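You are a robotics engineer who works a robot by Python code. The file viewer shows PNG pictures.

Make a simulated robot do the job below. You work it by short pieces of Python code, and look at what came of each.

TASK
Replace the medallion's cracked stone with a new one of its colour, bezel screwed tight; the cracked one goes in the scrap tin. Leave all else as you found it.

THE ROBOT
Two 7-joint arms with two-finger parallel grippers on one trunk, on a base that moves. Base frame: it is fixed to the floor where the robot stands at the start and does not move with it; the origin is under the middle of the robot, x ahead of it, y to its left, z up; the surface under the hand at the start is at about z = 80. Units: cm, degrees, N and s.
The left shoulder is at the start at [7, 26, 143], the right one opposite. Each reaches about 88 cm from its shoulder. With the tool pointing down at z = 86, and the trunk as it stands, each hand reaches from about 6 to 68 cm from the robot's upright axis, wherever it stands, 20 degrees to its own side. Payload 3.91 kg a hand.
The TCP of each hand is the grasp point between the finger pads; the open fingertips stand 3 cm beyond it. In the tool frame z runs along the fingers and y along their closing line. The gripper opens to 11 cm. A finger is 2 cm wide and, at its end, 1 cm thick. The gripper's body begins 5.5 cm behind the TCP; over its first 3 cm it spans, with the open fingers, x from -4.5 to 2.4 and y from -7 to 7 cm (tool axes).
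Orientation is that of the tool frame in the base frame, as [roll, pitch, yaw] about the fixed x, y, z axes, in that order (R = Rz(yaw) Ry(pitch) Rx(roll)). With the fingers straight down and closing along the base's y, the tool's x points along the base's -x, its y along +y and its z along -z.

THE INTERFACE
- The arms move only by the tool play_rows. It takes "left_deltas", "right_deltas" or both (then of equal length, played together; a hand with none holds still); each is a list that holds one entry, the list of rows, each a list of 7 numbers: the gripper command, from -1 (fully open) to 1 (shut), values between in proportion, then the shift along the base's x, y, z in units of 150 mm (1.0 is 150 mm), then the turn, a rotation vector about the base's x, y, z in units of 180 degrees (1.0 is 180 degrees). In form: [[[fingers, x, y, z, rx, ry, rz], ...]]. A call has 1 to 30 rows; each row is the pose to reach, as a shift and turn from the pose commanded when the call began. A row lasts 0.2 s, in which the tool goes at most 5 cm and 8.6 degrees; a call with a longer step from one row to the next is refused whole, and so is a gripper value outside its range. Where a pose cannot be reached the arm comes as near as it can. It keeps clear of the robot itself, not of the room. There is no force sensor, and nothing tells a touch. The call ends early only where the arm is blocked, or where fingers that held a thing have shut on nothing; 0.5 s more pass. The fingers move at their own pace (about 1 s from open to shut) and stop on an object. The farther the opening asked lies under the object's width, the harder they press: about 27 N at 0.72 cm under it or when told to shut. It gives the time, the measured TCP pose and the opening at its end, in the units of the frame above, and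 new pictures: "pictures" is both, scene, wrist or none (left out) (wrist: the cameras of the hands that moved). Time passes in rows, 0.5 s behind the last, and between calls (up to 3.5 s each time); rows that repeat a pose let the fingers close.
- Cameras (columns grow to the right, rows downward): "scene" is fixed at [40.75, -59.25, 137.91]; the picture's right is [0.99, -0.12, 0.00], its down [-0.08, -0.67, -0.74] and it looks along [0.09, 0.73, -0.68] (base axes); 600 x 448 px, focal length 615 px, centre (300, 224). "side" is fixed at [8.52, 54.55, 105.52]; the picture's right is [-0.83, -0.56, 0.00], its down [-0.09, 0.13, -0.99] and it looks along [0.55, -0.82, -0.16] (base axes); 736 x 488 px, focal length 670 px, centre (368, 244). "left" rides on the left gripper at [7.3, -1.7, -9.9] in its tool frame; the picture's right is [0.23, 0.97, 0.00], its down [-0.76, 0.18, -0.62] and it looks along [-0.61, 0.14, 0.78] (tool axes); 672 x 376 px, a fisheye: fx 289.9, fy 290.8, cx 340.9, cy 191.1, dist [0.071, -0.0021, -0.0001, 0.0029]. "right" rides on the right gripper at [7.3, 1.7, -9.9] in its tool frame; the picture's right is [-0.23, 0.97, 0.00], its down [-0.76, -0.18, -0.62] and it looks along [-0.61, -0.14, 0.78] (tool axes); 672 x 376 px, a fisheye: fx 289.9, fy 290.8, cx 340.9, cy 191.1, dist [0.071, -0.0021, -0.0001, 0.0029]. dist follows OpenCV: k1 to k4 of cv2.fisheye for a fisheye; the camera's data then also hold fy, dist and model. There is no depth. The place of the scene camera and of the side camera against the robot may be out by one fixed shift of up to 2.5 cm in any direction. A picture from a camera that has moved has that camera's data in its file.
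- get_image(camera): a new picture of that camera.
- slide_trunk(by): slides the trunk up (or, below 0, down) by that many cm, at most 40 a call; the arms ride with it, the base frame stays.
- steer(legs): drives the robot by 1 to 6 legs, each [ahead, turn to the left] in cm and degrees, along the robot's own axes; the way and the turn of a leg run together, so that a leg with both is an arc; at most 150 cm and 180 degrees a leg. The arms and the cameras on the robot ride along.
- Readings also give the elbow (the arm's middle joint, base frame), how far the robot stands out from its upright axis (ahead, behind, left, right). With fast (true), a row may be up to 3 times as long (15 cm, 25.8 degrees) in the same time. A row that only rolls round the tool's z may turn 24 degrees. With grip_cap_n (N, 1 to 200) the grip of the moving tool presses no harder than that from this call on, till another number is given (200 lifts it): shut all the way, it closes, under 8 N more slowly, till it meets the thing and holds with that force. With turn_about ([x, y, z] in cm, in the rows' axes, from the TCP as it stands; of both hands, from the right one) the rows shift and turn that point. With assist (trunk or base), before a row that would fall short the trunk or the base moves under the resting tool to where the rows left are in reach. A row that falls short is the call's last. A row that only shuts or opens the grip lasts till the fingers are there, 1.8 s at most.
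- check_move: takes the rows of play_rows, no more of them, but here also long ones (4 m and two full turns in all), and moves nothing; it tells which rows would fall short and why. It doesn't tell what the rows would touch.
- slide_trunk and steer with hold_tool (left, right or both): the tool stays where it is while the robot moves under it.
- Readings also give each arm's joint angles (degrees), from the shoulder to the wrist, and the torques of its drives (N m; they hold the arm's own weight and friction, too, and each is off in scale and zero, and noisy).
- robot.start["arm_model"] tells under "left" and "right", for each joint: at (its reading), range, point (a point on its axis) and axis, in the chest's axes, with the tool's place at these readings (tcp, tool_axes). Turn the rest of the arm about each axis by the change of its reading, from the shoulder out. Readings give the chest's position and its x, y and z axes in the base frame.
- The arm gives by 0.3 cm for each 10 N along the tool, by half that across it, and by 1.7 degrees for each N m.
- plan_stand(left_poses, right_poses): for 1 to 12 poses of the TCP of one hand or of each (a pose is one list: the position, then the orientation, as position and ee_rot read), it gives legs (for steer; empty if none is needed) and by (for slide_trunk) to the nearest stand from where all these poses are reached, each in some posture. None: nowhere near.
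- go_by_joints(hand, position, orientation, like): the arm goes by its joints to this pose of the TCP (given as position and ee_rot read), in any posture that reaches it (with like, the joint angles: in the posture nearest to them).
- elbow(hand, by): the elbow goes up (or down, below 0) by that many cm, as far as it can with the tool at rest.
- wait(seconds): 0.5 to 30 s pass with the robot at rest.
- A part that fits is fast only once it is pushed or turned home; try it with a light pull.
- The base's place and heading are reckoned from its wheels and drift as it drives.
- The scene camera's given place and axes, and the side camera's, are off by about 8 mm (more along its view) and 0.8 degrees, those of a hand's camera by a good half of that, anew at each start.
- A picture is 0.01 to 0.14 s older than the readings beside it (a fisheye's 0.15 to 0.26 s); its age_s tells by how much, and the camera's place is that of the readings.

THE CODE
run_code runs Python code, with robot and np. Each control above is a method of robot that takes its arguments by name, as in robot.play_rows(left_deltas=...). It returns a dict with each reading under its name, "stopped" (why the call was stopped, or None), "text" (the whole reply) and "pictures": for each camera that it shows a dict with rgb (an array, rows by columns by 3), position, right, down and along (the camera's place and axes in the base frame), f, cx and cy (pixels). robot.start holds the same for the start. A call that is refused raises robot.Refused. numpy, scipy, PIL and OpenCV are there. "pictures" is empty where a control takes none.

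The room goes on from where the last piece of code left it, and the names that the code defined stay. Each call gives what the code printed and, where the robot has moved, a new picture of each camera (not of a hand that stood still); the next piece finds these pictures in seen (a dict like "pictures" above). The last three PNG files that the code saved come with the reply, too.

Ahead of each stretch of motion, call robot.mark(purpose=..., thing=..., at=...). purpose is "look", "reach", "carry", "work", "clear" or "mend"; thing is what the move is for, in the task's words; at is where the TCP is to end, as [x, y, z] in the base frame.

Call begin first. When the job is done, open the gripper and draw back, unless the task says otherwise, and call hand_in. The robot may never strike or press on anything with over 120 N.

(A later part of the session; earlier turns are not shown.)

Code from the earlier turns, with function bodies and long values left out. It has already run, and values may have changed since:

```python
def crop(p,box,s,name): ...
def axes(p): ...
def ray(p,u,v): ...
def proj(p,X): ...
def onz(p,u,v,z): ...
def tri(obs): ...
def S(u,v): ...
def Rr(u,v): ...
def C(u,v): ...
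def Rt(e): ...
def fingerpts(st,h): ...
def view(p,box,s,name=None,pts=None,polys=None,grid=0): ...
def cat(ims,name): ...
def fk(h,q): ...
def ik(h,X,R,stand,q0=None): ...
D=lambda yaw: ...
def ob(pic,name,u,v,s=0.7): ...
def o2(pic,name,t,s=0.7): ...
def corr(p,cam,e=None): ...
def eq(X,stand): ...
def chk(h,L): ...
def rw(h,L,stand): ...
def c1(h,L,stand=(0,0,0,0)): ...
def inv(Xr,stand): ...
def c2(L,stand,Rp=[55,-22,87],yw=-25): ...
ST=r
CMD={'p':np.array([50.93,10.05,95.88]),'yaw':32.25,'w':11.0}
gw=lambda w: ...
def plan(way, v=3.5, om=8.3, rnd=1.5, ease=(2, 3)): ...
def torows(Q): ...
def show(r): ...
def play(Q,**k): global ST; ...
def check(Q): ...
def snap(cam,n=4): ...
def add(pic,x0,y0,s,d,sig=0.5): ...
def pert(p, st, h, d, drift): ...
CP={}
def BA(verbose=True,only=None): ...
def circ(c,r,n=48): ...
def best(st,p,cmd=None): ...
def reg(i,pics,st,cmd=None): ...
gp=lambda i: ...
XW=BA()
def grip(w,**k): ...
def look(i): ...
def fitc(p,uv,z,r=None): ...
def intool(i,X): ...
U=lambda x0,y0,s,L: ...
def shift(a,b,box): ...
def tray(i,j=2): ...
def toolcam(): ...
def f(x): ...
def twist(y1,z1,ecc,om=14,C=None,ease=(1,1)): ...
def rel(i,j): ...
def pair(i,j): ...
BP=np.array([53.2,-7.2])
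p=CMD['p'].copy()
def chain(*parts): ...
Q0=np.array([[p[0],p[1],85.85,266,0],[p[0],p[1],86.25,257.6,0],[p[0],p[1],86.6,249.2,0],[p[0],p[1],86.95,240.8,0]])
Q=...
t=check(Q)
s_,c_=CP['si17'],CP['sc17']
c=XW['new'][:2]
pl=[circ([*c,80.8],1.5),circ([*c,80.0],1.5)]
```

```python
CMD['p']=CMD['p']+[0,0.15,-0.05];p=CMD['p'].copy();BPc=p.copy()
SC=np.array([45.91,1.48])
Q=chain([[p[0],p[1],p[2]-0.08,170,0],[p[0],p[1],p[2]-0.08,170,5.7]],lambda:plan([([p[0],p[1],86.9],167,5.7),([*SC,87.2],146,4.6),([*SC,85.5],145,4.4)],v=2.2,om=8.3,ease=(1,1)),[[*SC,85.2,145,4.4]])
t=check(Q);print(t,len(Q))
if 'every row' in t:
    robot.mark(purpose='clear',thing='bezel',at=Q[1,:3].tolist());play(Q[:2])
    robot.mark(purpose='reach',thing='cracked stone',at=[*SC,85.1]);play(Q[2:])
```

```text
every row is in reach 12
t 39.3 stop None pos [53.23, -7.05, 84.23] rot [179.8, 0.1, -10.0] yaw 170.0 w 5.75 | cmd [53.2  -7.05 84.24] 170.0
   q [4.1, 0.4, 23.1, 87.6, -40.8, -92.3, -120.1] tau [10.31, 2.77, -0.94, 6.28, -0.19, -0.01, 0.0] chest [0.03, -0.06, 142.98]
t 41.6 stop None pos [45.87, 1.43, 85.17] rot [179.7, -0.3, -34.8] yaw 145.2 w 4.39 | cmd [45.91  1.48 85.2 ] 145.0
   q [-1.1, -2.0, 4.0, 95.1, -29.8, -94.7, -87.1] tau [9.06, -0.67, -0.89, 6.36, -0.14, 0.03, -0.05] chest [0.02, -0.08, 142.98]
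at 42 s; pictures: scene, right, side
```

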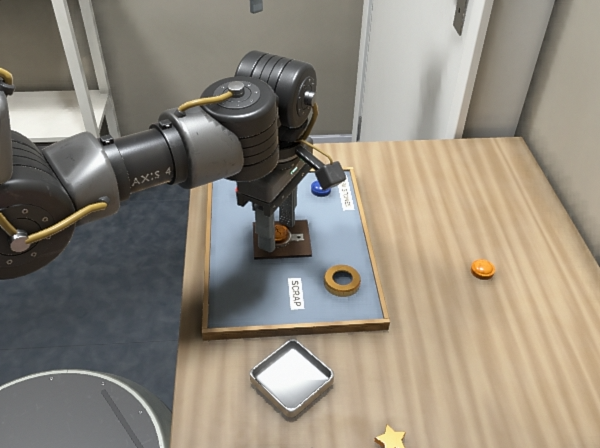

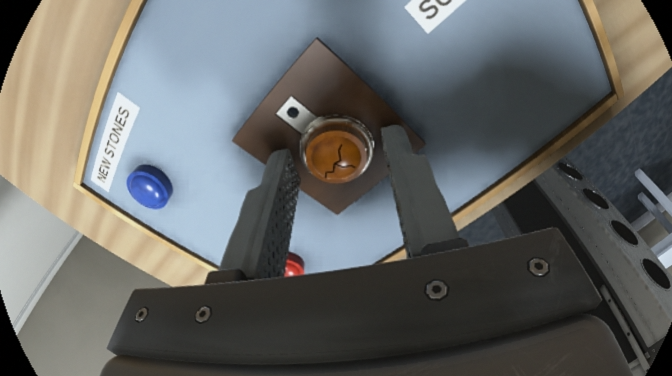

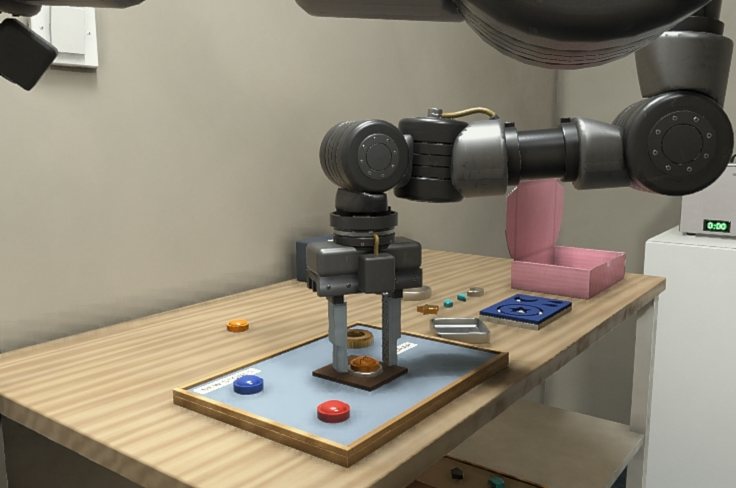

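```python
s=reg(18,seen,ST)
def tips(s,w=None):
    R=Rt(s['right_ee_rot']);w=(w or s['right_width'])/2+0.09
    return [np.array([[x*0.97,sg*(w+y),2.94] for x,y in((-1,0),(1,0),(1,1),(-1,1))])@R.T+s['right_position'] for sg in(-1,1)]
c=s['right_position'][:2];pl=[circ([*c,82.6],1.5),circ([*c,82.03],1.8)]+tips(s)
view(CP['r18'],(250,80,430,230),8,'a.png',polys=pl)
view(CP['si18'],(325,315,405,390),14,'b.png',polys=pl)
```

```text
tcp 18 [45.8   1.46 85.2 ] [179.64  -0.22 -34.92]
at 42 s; pictures: a.png, b.png
```

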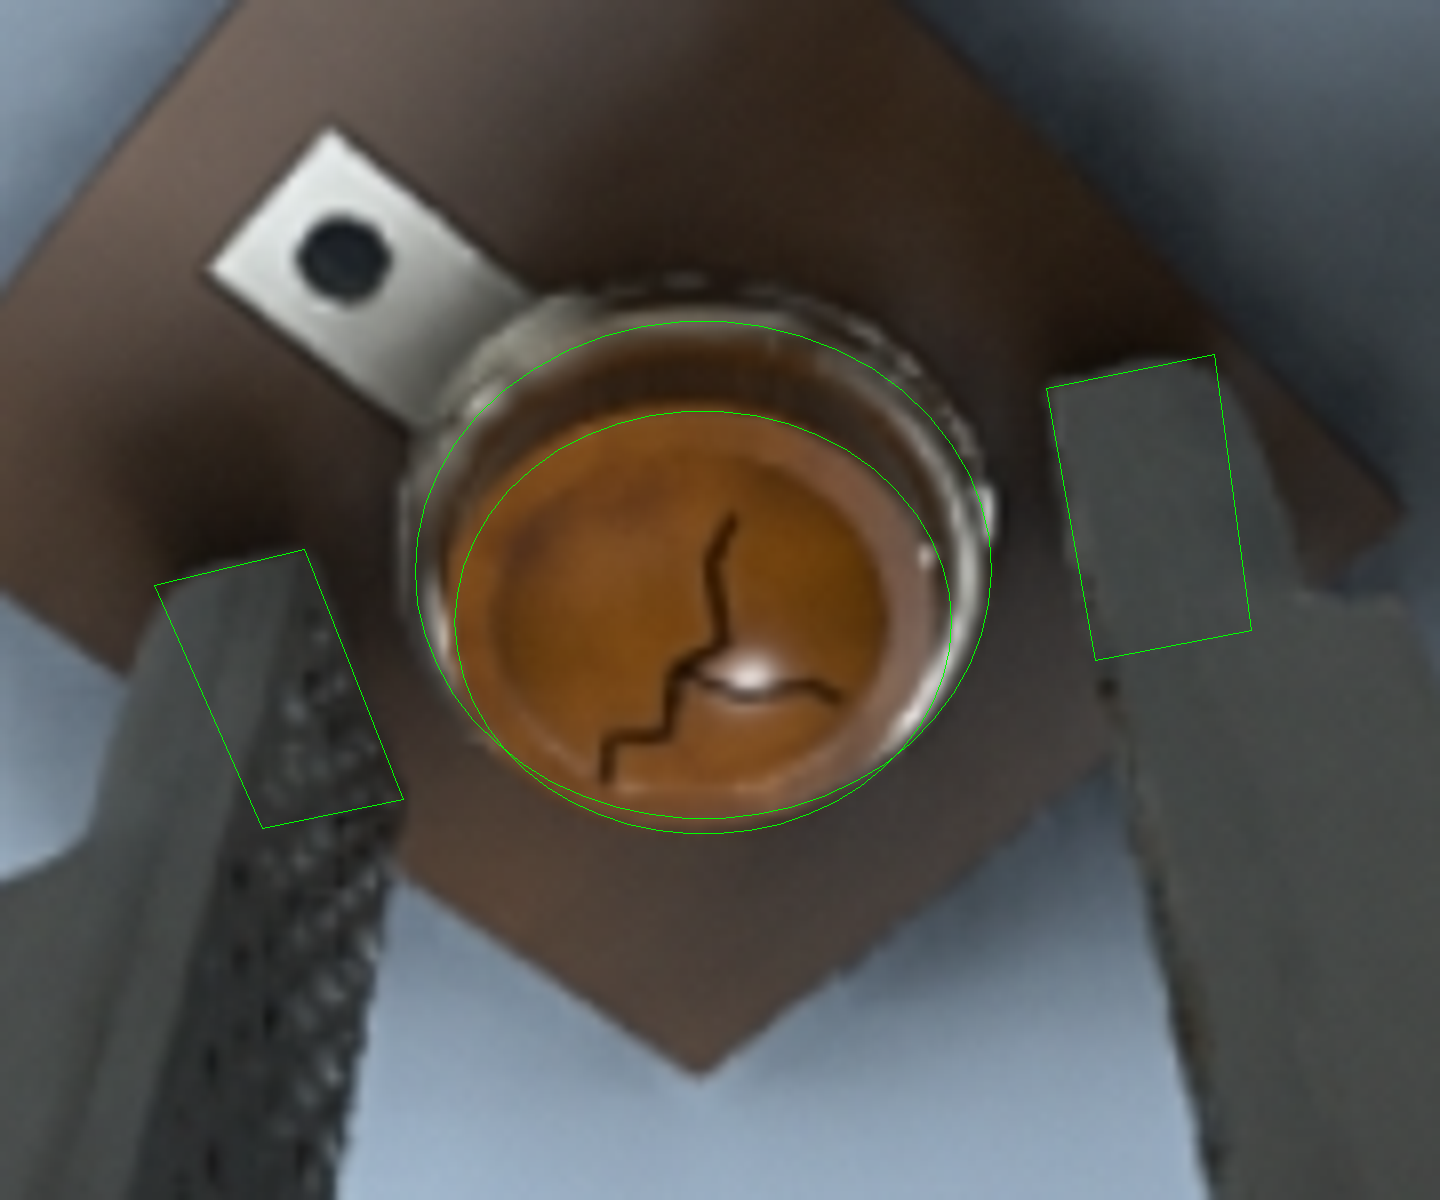

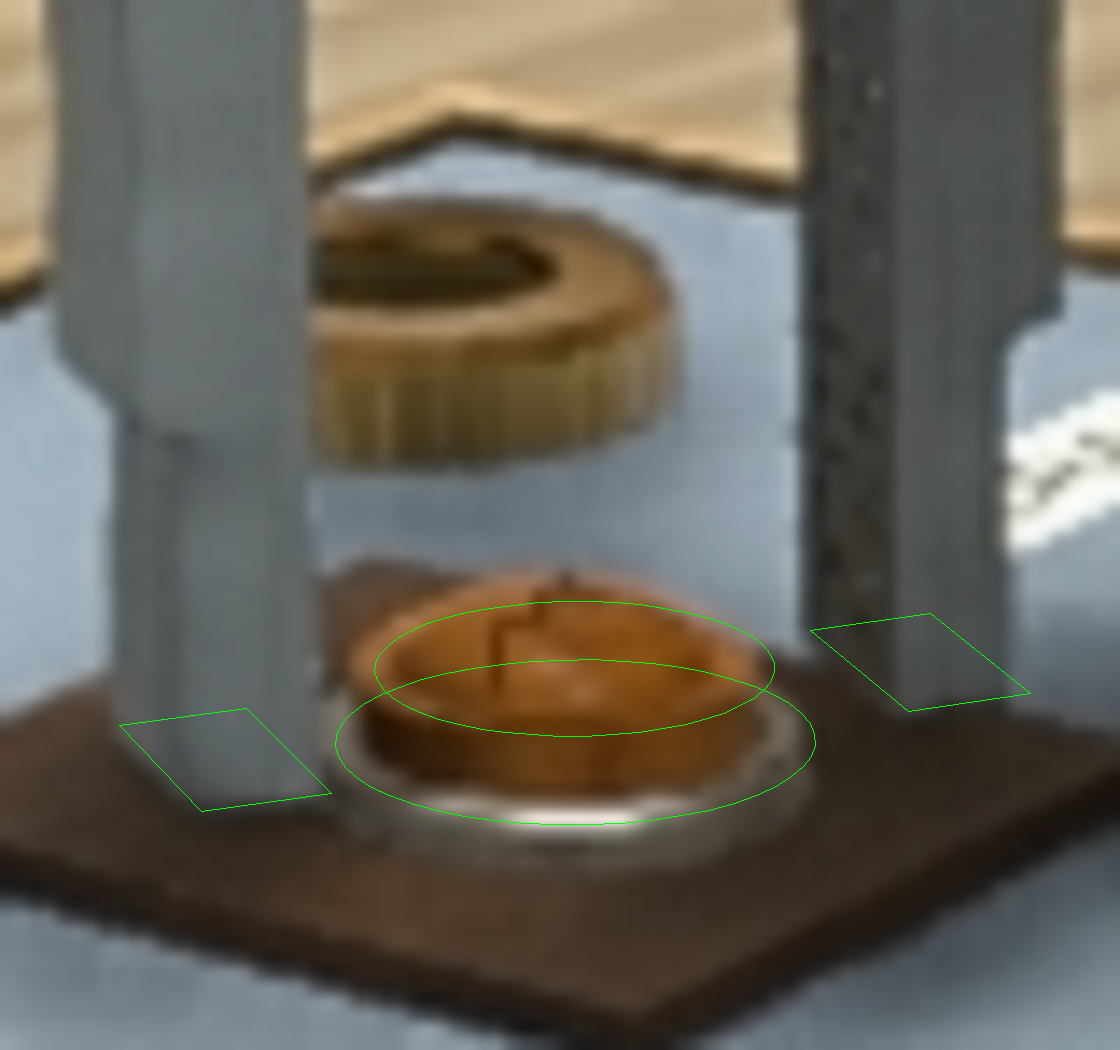

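```python
SG=np.array([45.95,1.53,85.08])
robot.mark(purpose='reach',thing='cracked stone',at=SG.tolist())
play([[*SG,145,4.0],[*SG,145,0]],grip_cap_n=15);look(19)
if 2.6<ST['right_width']<3.15:
    robot.mark(purpose='carry',thing='cracked stone',at=[SG[0],SG[1],86.6])
    play([[SG[0],SG[1],z,145,0] for z in(85.35,85.9,86.6)])
```

```text
t 43.4 stop None pos [45.96, 1.53, 84.92] rot [179.8, -0.1, -34.9] yaw 145.1 w 3.63 | cmd [45.95  1.53 85.08] 145.0
   q [-1.0, -2.0, 4.2, 94.5, -29.9, -94.1, -87.2] tau [10.34, -0.81, -1.37, 6.42, -0.1, 0.49, -0.03] chest [-0.02, -0.09, 142.99]
tcp 19 [45.94  1.52 84.97] [179.83  -0.02 -34.94]
at 43 s; pictures: scene, right, side
```

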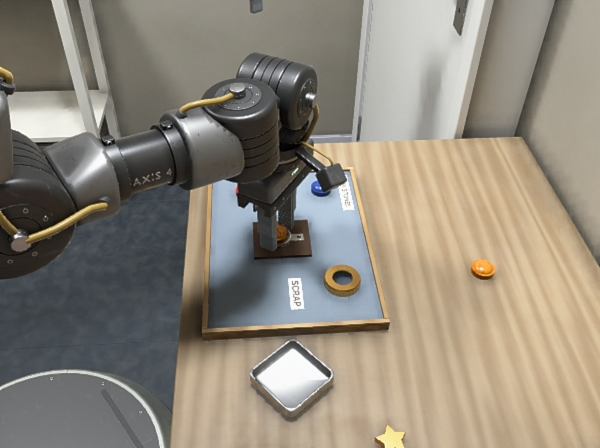

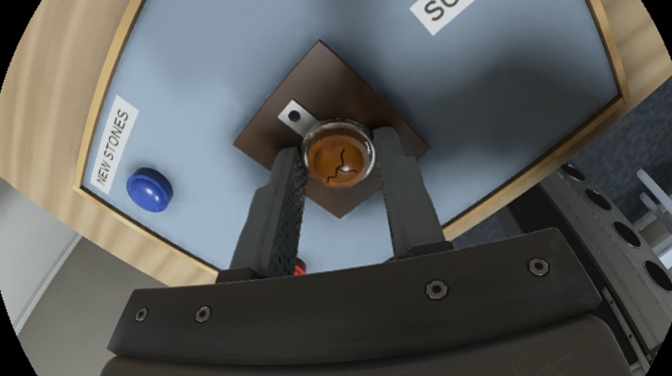

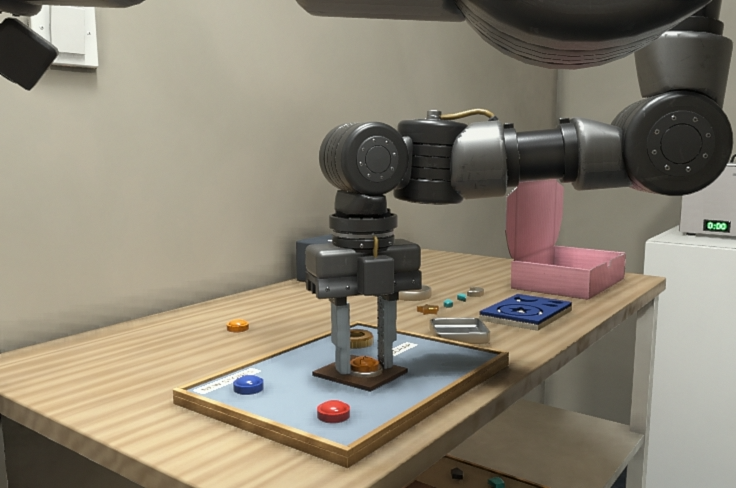

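```python
s=reg(20,seen,ST);pair(19,20)
tin=[tri([(CP['sc0'],)+C(*a)[1:],(CP['r0'],)+b])[0] for a,b in(((410,598),(372,49)),((576,738),(324,106)),((403,889),(261,62)))];print(tin)
TIN=(tin[0]+tin[2])/2;print(TIN)
view(CP['sc20'],(240,330,345,425),8,'c.png',polys=[circ([*TIN[:2],80.2],1.5),circ(TIN,3.4)])
```

```text
tcp 20 [45.94  1.52 84.97] [179.83  -0.02 -34.94]
[array([ 46.13, -15.33,  81.67]), array([ 50.1 , -20.26,  81.39]), array([ 44.97, -24.24,  81.33])]
[ 45.55 -19.78  81.5 ]
at 43 s; pictures: a.png, b.png, c.png
```

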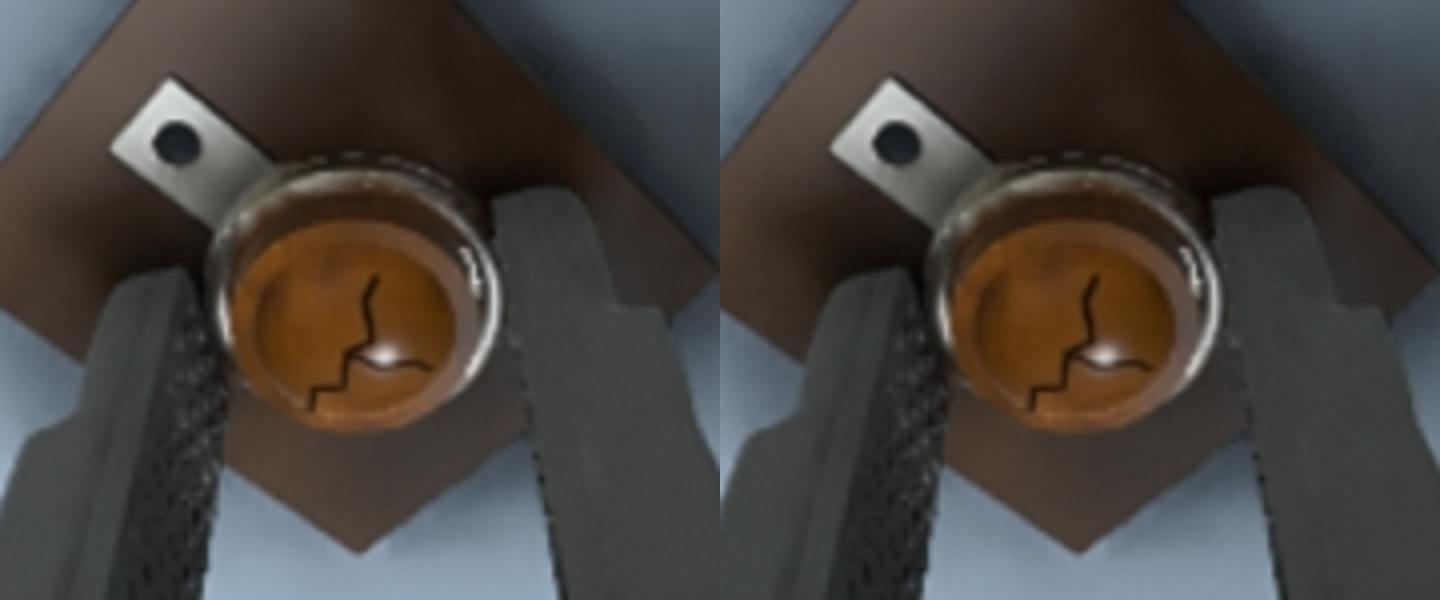

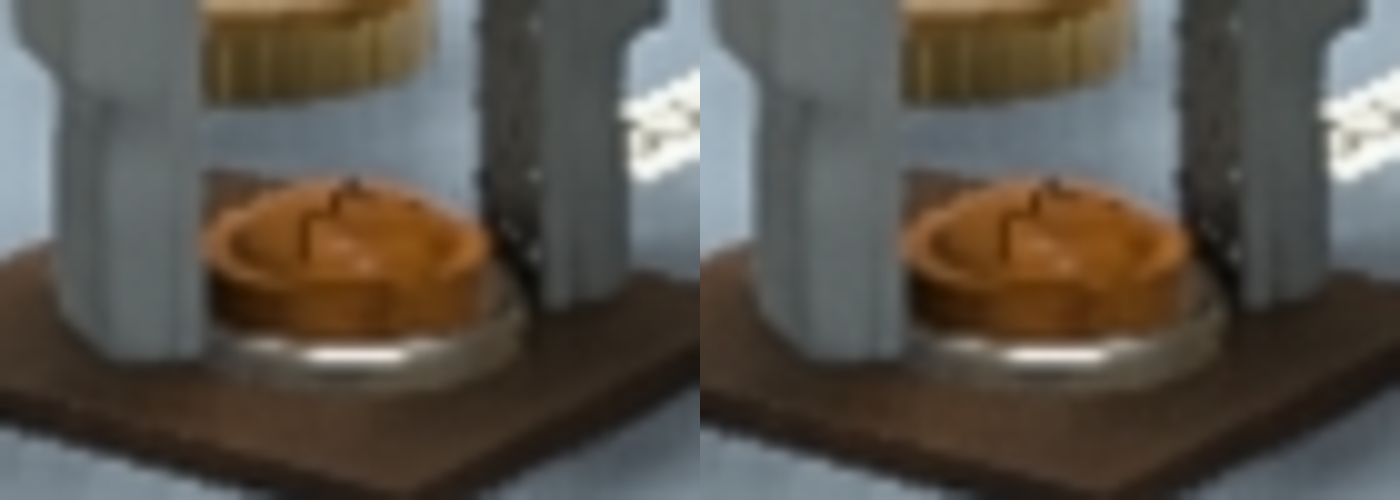

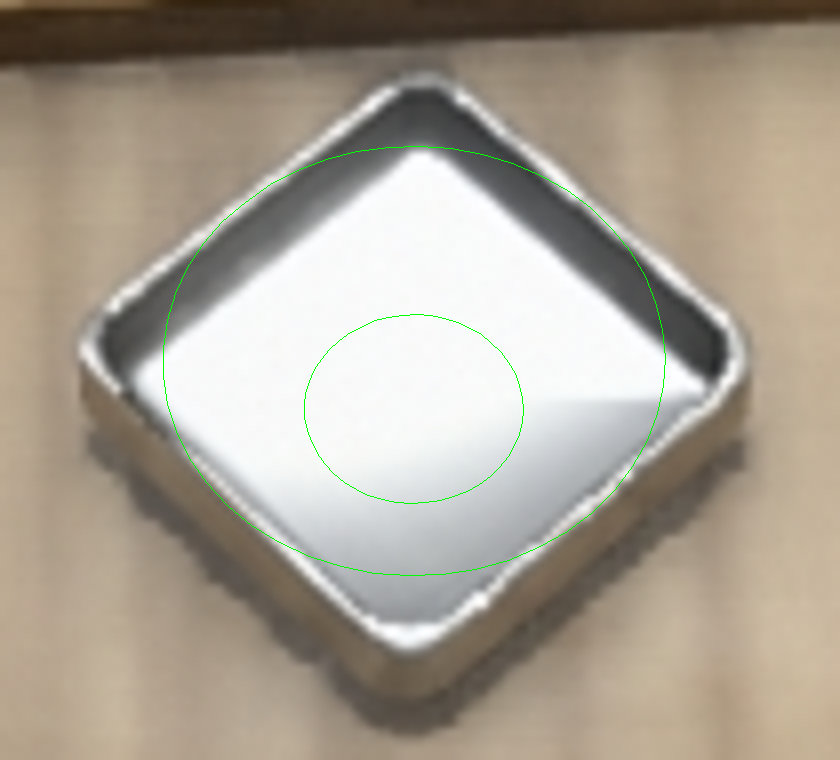

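```python
print('hand shift px',shift(CP['si18'],CP['si20'],(315,245,420,285)))
SG=np.array([45.95,1.53,85.28])
robot.mark(purpose='mend',thing='cracked stone',at=SG.tolist())
p=CMD['p'].copy()
play([[*p,145,4.2],[*SG,145,4.2]]);look(21)
d=shift(CP['si20'],CP['si21'],(315,245,420,285));print('rise px',d)
if -2.7<d[1]<-1.3:
    play([[*SG,145,0]]);look(22);pair(21,22)
```

```text
hand shift px [-0.82  2.11  0.99]
t 44.6 stop None pos [46.08, 1.63, 85.23] rot [179.8, -0.1, -35.0] yaw 145.0 w 4.24 | cmd [45.95  1.53 85.28] 145.0
   q [-0.9, -2.4, 4.6, 95.0, -30.0, -94.7, -87.5] tau [8.57, -0.18, -1.28, 6.31, -0.01, -0.11, -0.01] chest [0.02, -0.03, 142.98]
tcp 21 [46.01  1.63 85.2 ] [179.87  -0.03 -35.07]
rise px [-1.13 -2.8   0.99]
at 45 s; pictures: scene, right, side
```

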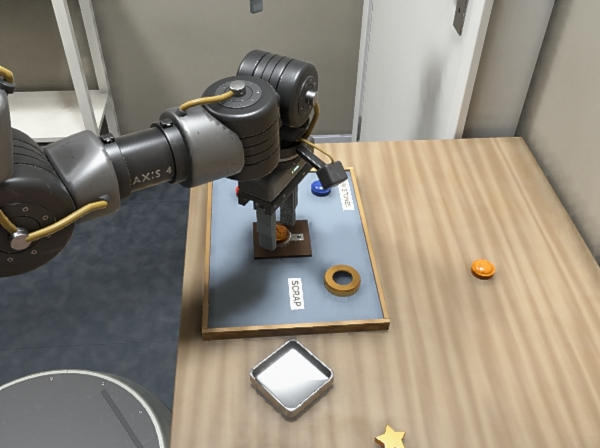

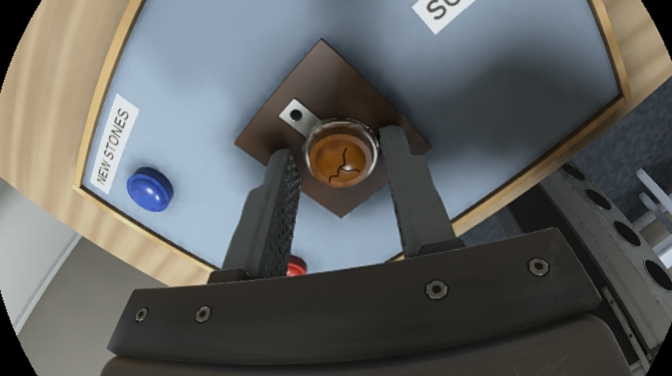

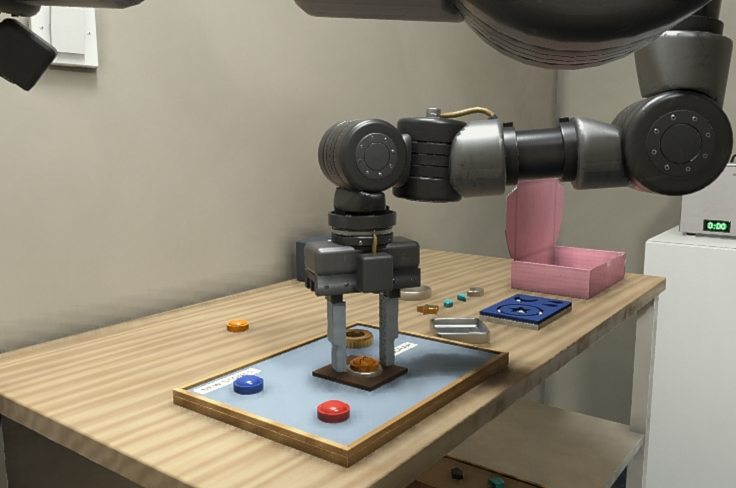

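```python
SG=np.array([45.88,1.43,85.23])
robot.mark(purpose='reach',thing='cracked stone',at=SG.tolist())
play([[*SG,145,3.9],[*SG,145,0]]);look(22);pair(21,22)
print(shift(CP['si20'],CP['si22'],(315,245,420,285)))
```

```text
t 45.7 stop None pos [45.92, 1.55, 85.22] rot [179.8, 0.0, -35.0] yaw 145.0 w 2.87 | cmd [45.88  1.43 85.23] 145.0
   q [-1.0, -2.4, 4.7, 95.0, -30.0, -94.6, -87.5] tau [9.36, 0.01, -1.22, 6.46, -0.09, -0.05, -0.01] chest [0.01, -0.06, 142.99]
tcp 22 [45.88  1.56 85.18] [179.86   0.04 -34.98]
[ 0.12 -2.55  0.99]
at 46 s; pictures: scene, right, side, a.png, b.png
```

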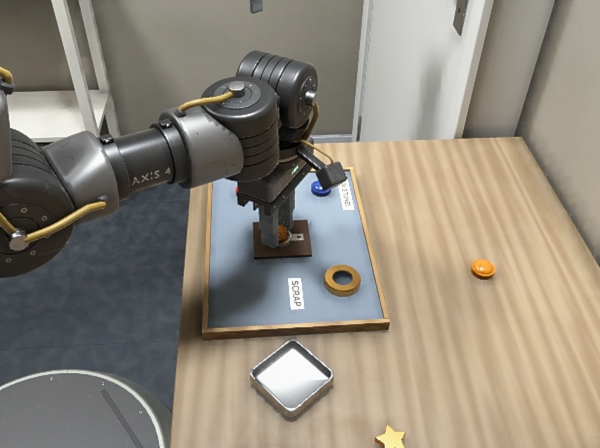

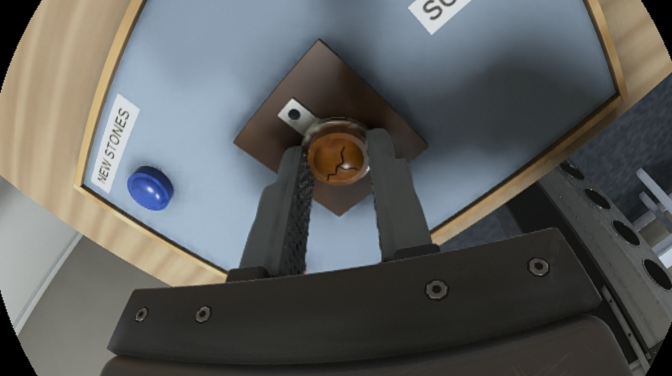

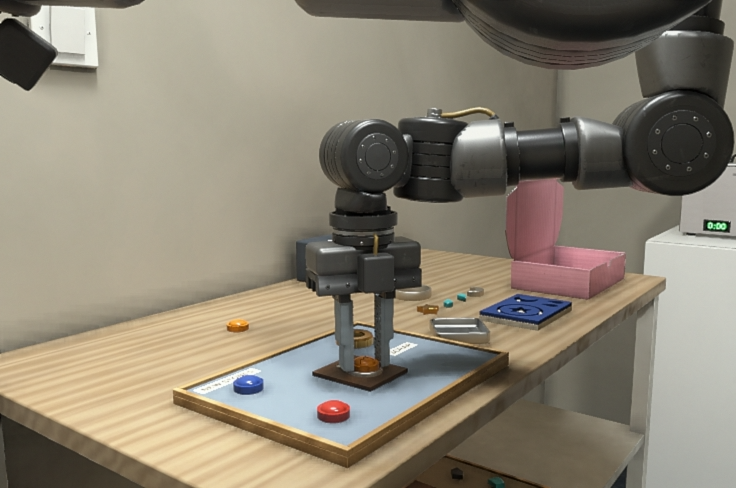

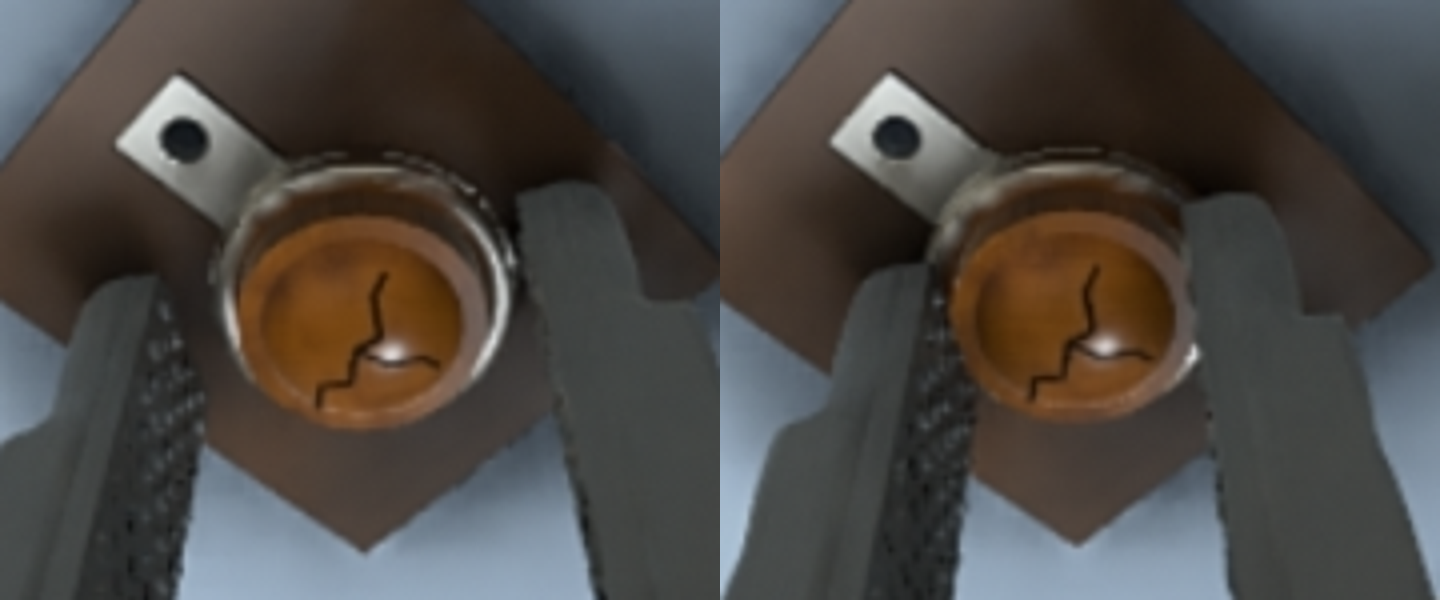

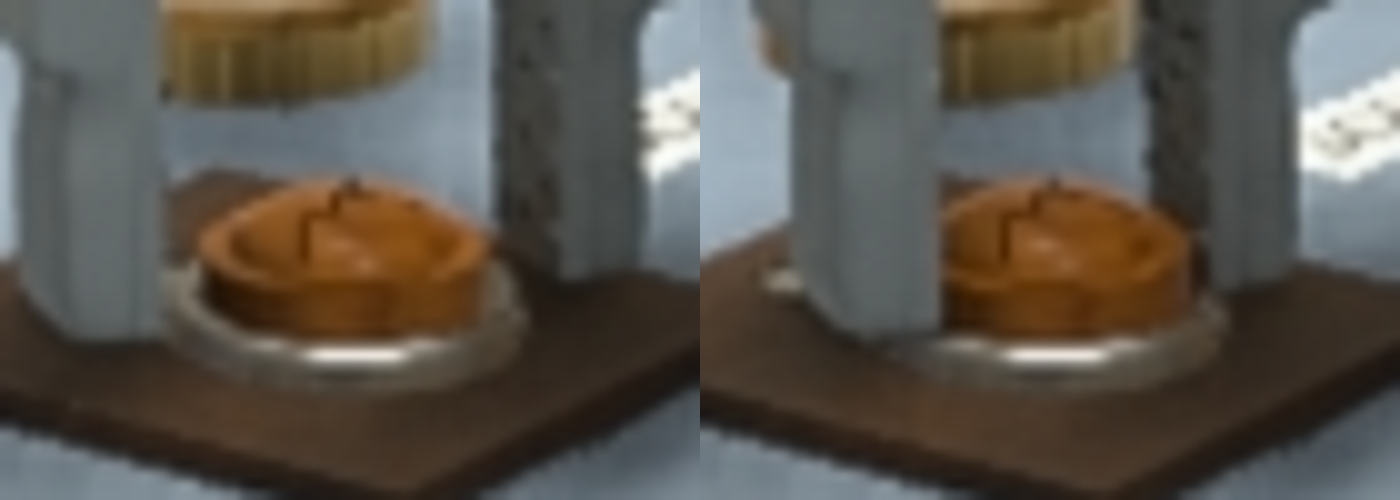

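```python
reg(22,seen,ST)
TP=np.array([45.55,-19.8])
robot.mark(purpose='carry',thing='cracked stone',at=[*TP,83.75])
play([[SG[0],SG[1],z,145,0] for z in(85.5,85.95,86.5)]);look(23)
d=shift(CP['si22'],CP['si23'],(350,372,382,382));d2=shift(CP['r22'],CP['r23'],(320,140,356,182));print(d,d2)
pair(22,23)
Q=chain(lambda:plan([([45.85,0.5,87.0],146,0),([*TP,86.6],168,0),([*TP,84.2],170,0)],v=3.5,rnd=2,ease=(1,2)),[[*TP,83.75,170,0]]);t=check(Q);print(t,Q)
if d is not None and np.abs(d[:2]).max()<1 and ST['right_width']>2.6 and 'every row' in t:
    play(Q);look(24)
    cat([view(CP['r24'],(200,40,480,280),3),view(CP['sc24'],(240,330,345,425),7)],'c.png')
```

```text
tcp 22 [45.88  1.56 85.18] [179.86   0.04 -34.98]
t 46.7 stop None pos [45.83, 1.5, 86.39] rot [179.8, 0.0, -34.9] yaw 145.1 w 2.87 | cmd [45.88  1.43 86.5 ] 145.0
   q [-1.3, -3.6, 5.9, 97.4, -30.4, -96.9, -88.5] tau [8.36, -0.11, -2.09, 5.66, 0.01, -0.11, 0.05] chest [0.01, -0.04, 142.98]
tcp 23 [45.76  1.54 86.38] [179.85   0.02 -34.96]
[-0.13  0.02  0.99] [-0.01  0.03  1.  ]
every row is in reach [[ 45.84  -0.05  86.9  146.6    0.  ]
 [ 45.8   -3.2   86.93 150.     0.  ]
 [ 45.75  -6.36  86.86 153.44   0.  ]
 [ 45.7   -9.53  86.8  156.87   0.  ]
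 [ 45.65 -12.7   86.74 160.3    0.  ]
 [ 45.61 -15.86  86.68 163.73   0.  ]
 [ 45.56 -18.9   86.49 167.14   0.  ]
 [ 45.55 -19.76  85.22 169.11   0.  ]
 [ 45.55 -19.8   84.2  170.     0.  ]
 [ 45.55 -19.8   83.75 170.     0.  ]]
t 48.9 stop None pos [45.5, -19.92, 83.83] rot [179.6, 0.1, -10.0] yaw 170.0 w 2.87 | cmd [ 45.55 -19.8   83.75] 170.0
   q [-6.8, -8.4, 47.0, 102.0, -38.9, -91.8, -146.4] tau [4.33, 2.17, -1.11, 6.69, -0.19, -0.03, 0.02] chest [0.07, 0.05, 142.99]
tcp 24 [ 45.52 -19.94  83.78] [179.63   0.14  -9.99]
at 49 s; pictures: scene, right, side, a.png, b.png, c.png
```

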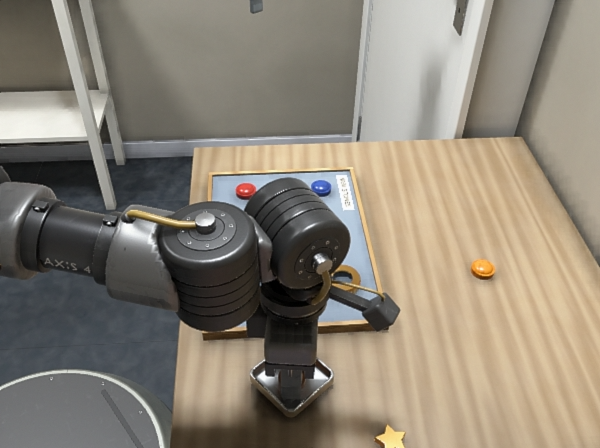

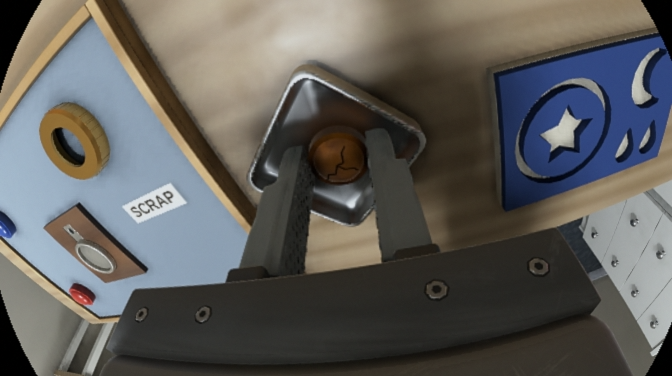

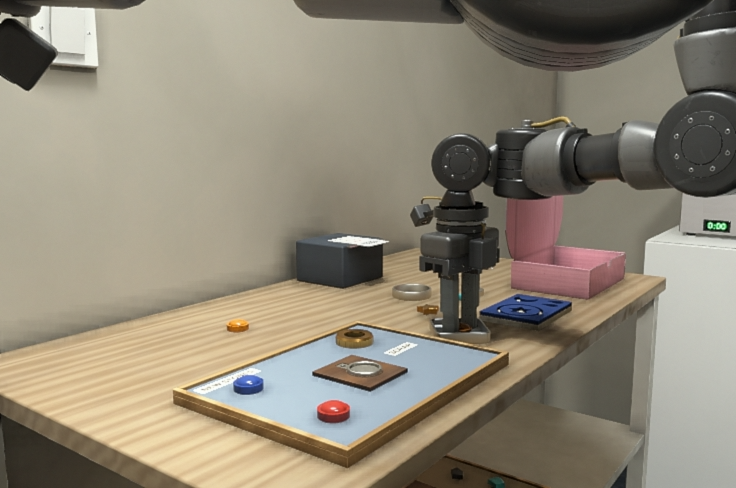

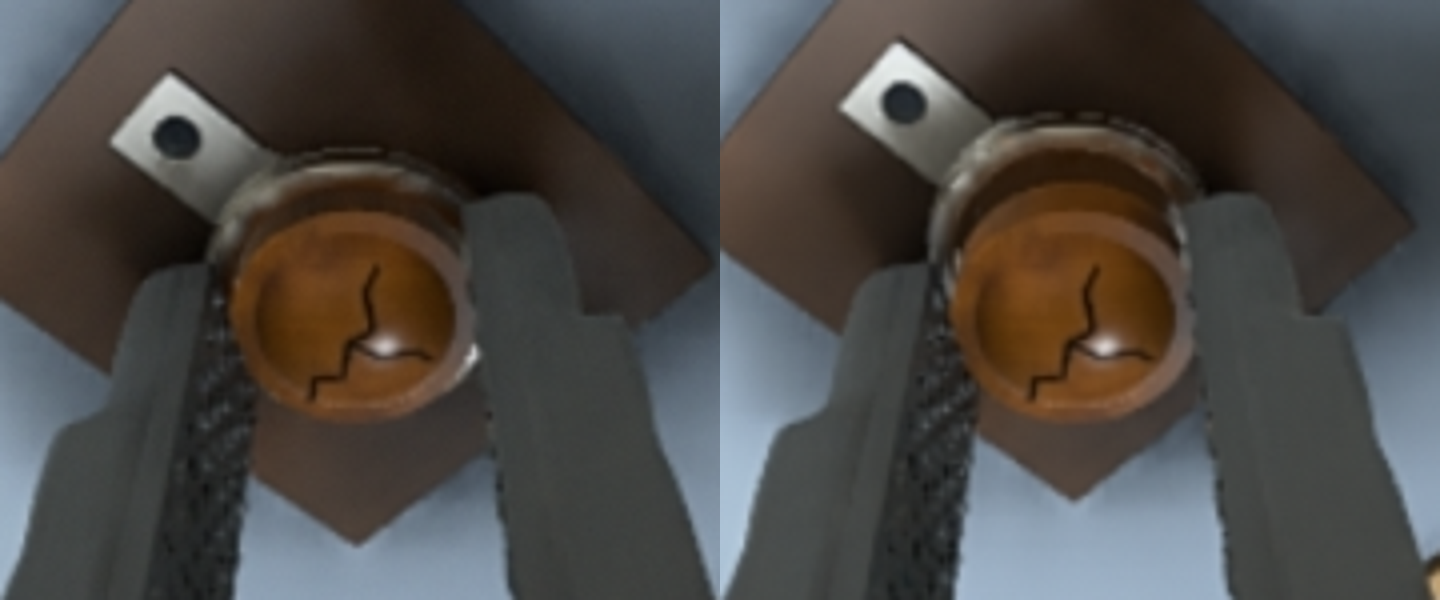

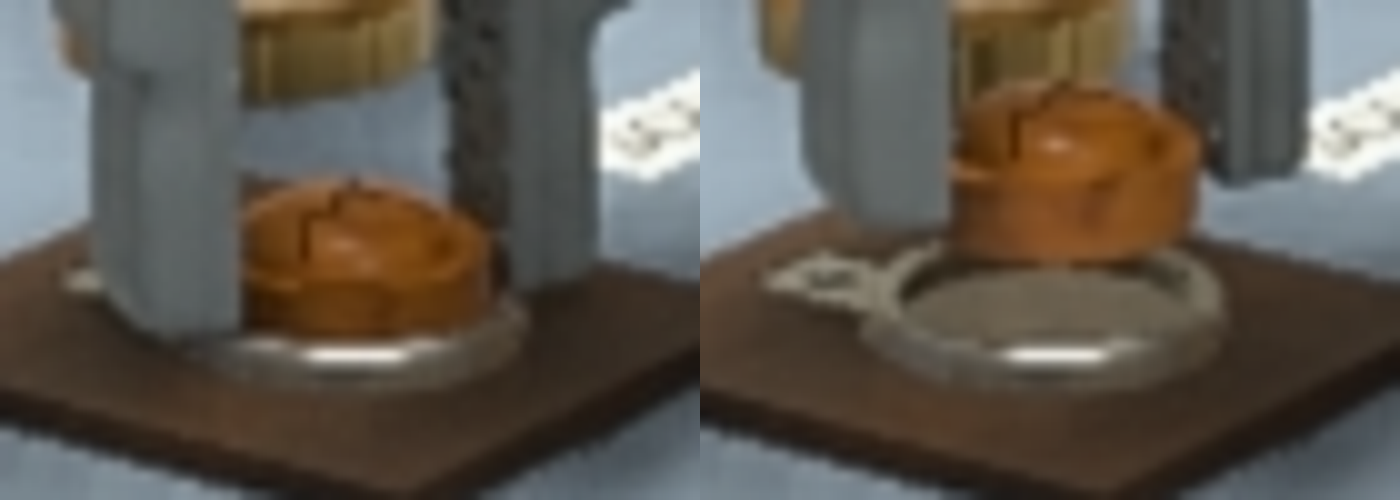

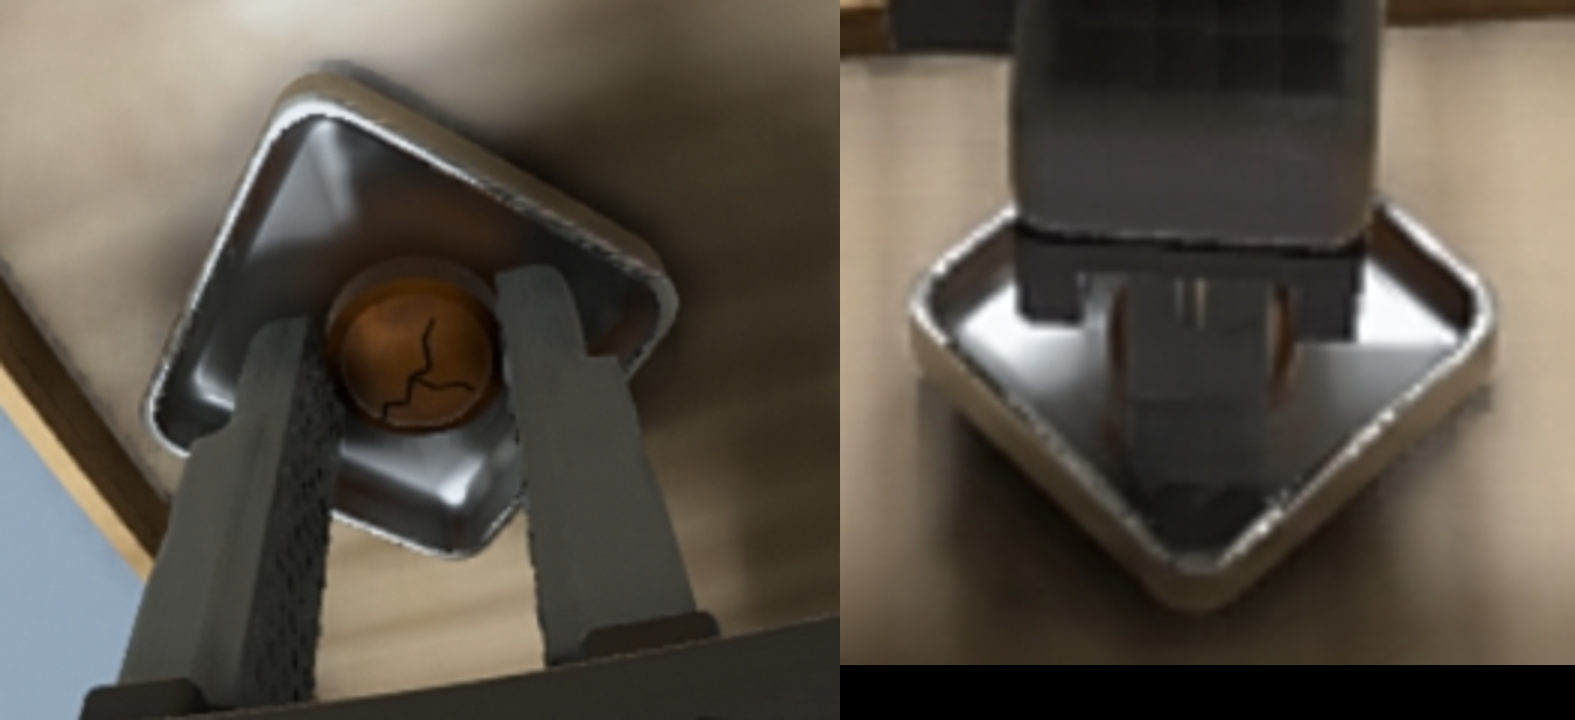

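```python
reg(24,seen,ST)
p=CMD['p'].copy();NP=np.array([72.02,-5.96])
Q=chain([[p[0],p[1],83.68,170,3.8]],lambda:plan([([p[0],p[1],86.2],169,3.8),([*NP,86.2],147,5.0),([*NP,83.9],145,5.0)],v=3.8,rnd=1.5,ease=(2,2)),[[*NP,83.45,145,5.0]]);t=check(Q);print(t,Q)
if 'every row' in t:
    robot.mark(purpose='clear',thing='cracked stone',at=Q[0,:3].tolist());play([[*p,170,3.8]])
    robot.mark(purpose='reach',thing='new stone',at=[*NP,83.4]);play(Q[1:])
```

```text
tcp 24 [ 45.52 -19.94  83.78] [179.63   0.14  -9.99]
every row is in reach [[ 45.55 -19.8   83.68 170.     3.8 ]
 [ 45.56 -19.8   84.83 169.54   3.8 ]
 [ 46.42 -19.34  86.16 168.29   3.84]
 [ 49.47 -17.75  86.2  165.75   3.98]
 [ 52.54 -16.15  86.2  163.19   4.12]
 [ 55.61 -14.54  86.2  160.64   4.26]
 [ 58.69 -12.93  86.2  158.08   4.4 ]
 [ 61.76 -11.32  86.2  155.53   4.53]
 [ 64.84  -9.72  86.2  152.97   4.67]
 [ 67.91  -8.11  86.2  150.42   4.81]
 [ 70.97  -6.51  86.18 147.86   4.95]
 [ 72.    -5.97  85.04 146.     5.  ]
 [ 72.02  -5.96  83.9  145.     5.  ]
 [ 72.02  -5.96  83.45 145.     5.  ]]
t 49.7 stop None pos [45.51, -19.87, 83.68] rot [179.6, 0.1, -10.0] yaw 170.0 w 3.78 | cmd [ 45.55 -19.8   83.75] 170.0
   q [-6.9, -8.2, 46.8, 101.8, -38.9, -91.5, -146.2] tau [4.0, 3.18, -1.11, 5.92, -0.01, -0.09, 0.03] chest [0.06, 0.05, 142.99]
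t 52.7 stop None pos [72.04, -6.09, 83.42] rot [179.7, 0.1, -35.1] yaw 144.9 w 4.98 | cmd [72.02 -5.96 83.45] 145.0
   q [34.8, 13.5, 12.5, 35.9, -11.7, -72.7, -119.4] tau [20.24, 6.41, -0.59, 5.94, -0.08, 0.05, 0.03] chest [-0.01, 0.15, 142.99]
at 53 s; pictures: scene, right, side
```

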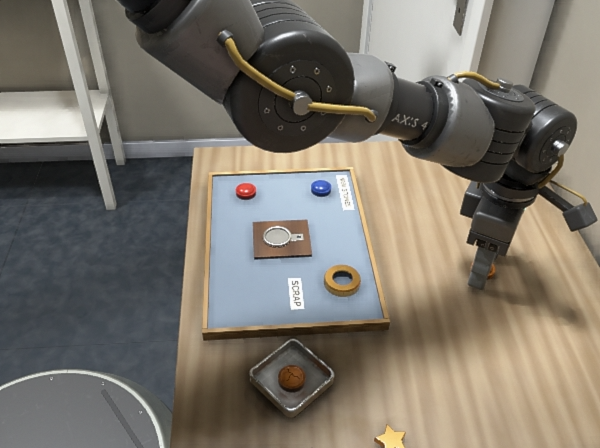

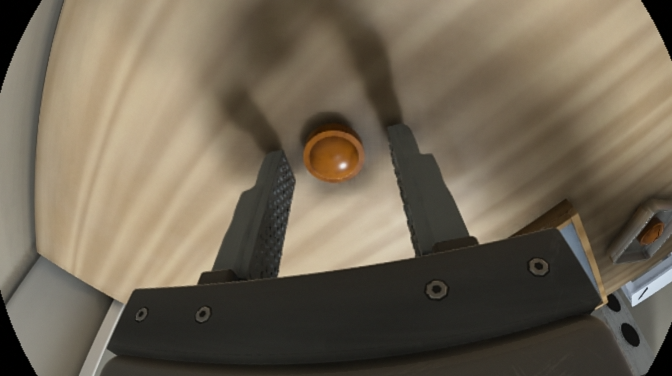

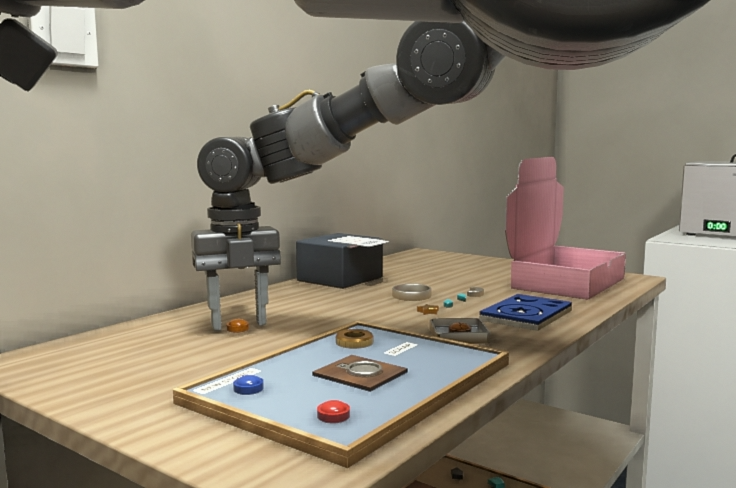

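```python
s=reg(25,seen,ST)
c=s['right_position'][:2];pl=[circ([*c,80.85],1.5),circ([*c,80.05],1.5)]+tips(s)
cat([view(CP['r22'],(270,95,410,215),6),view(CP['r25'],(270,95,410,215),6,polys=pl)],'a.png')
view(CP['si25'],(200,290,280,345),16,'b.png',polys=pl)
```

```text
tcp 25 [72.02 -6.09 83.4 ] [179.66   0.08 -35.14]
at 53 s; pictures: a.png, b.png
```

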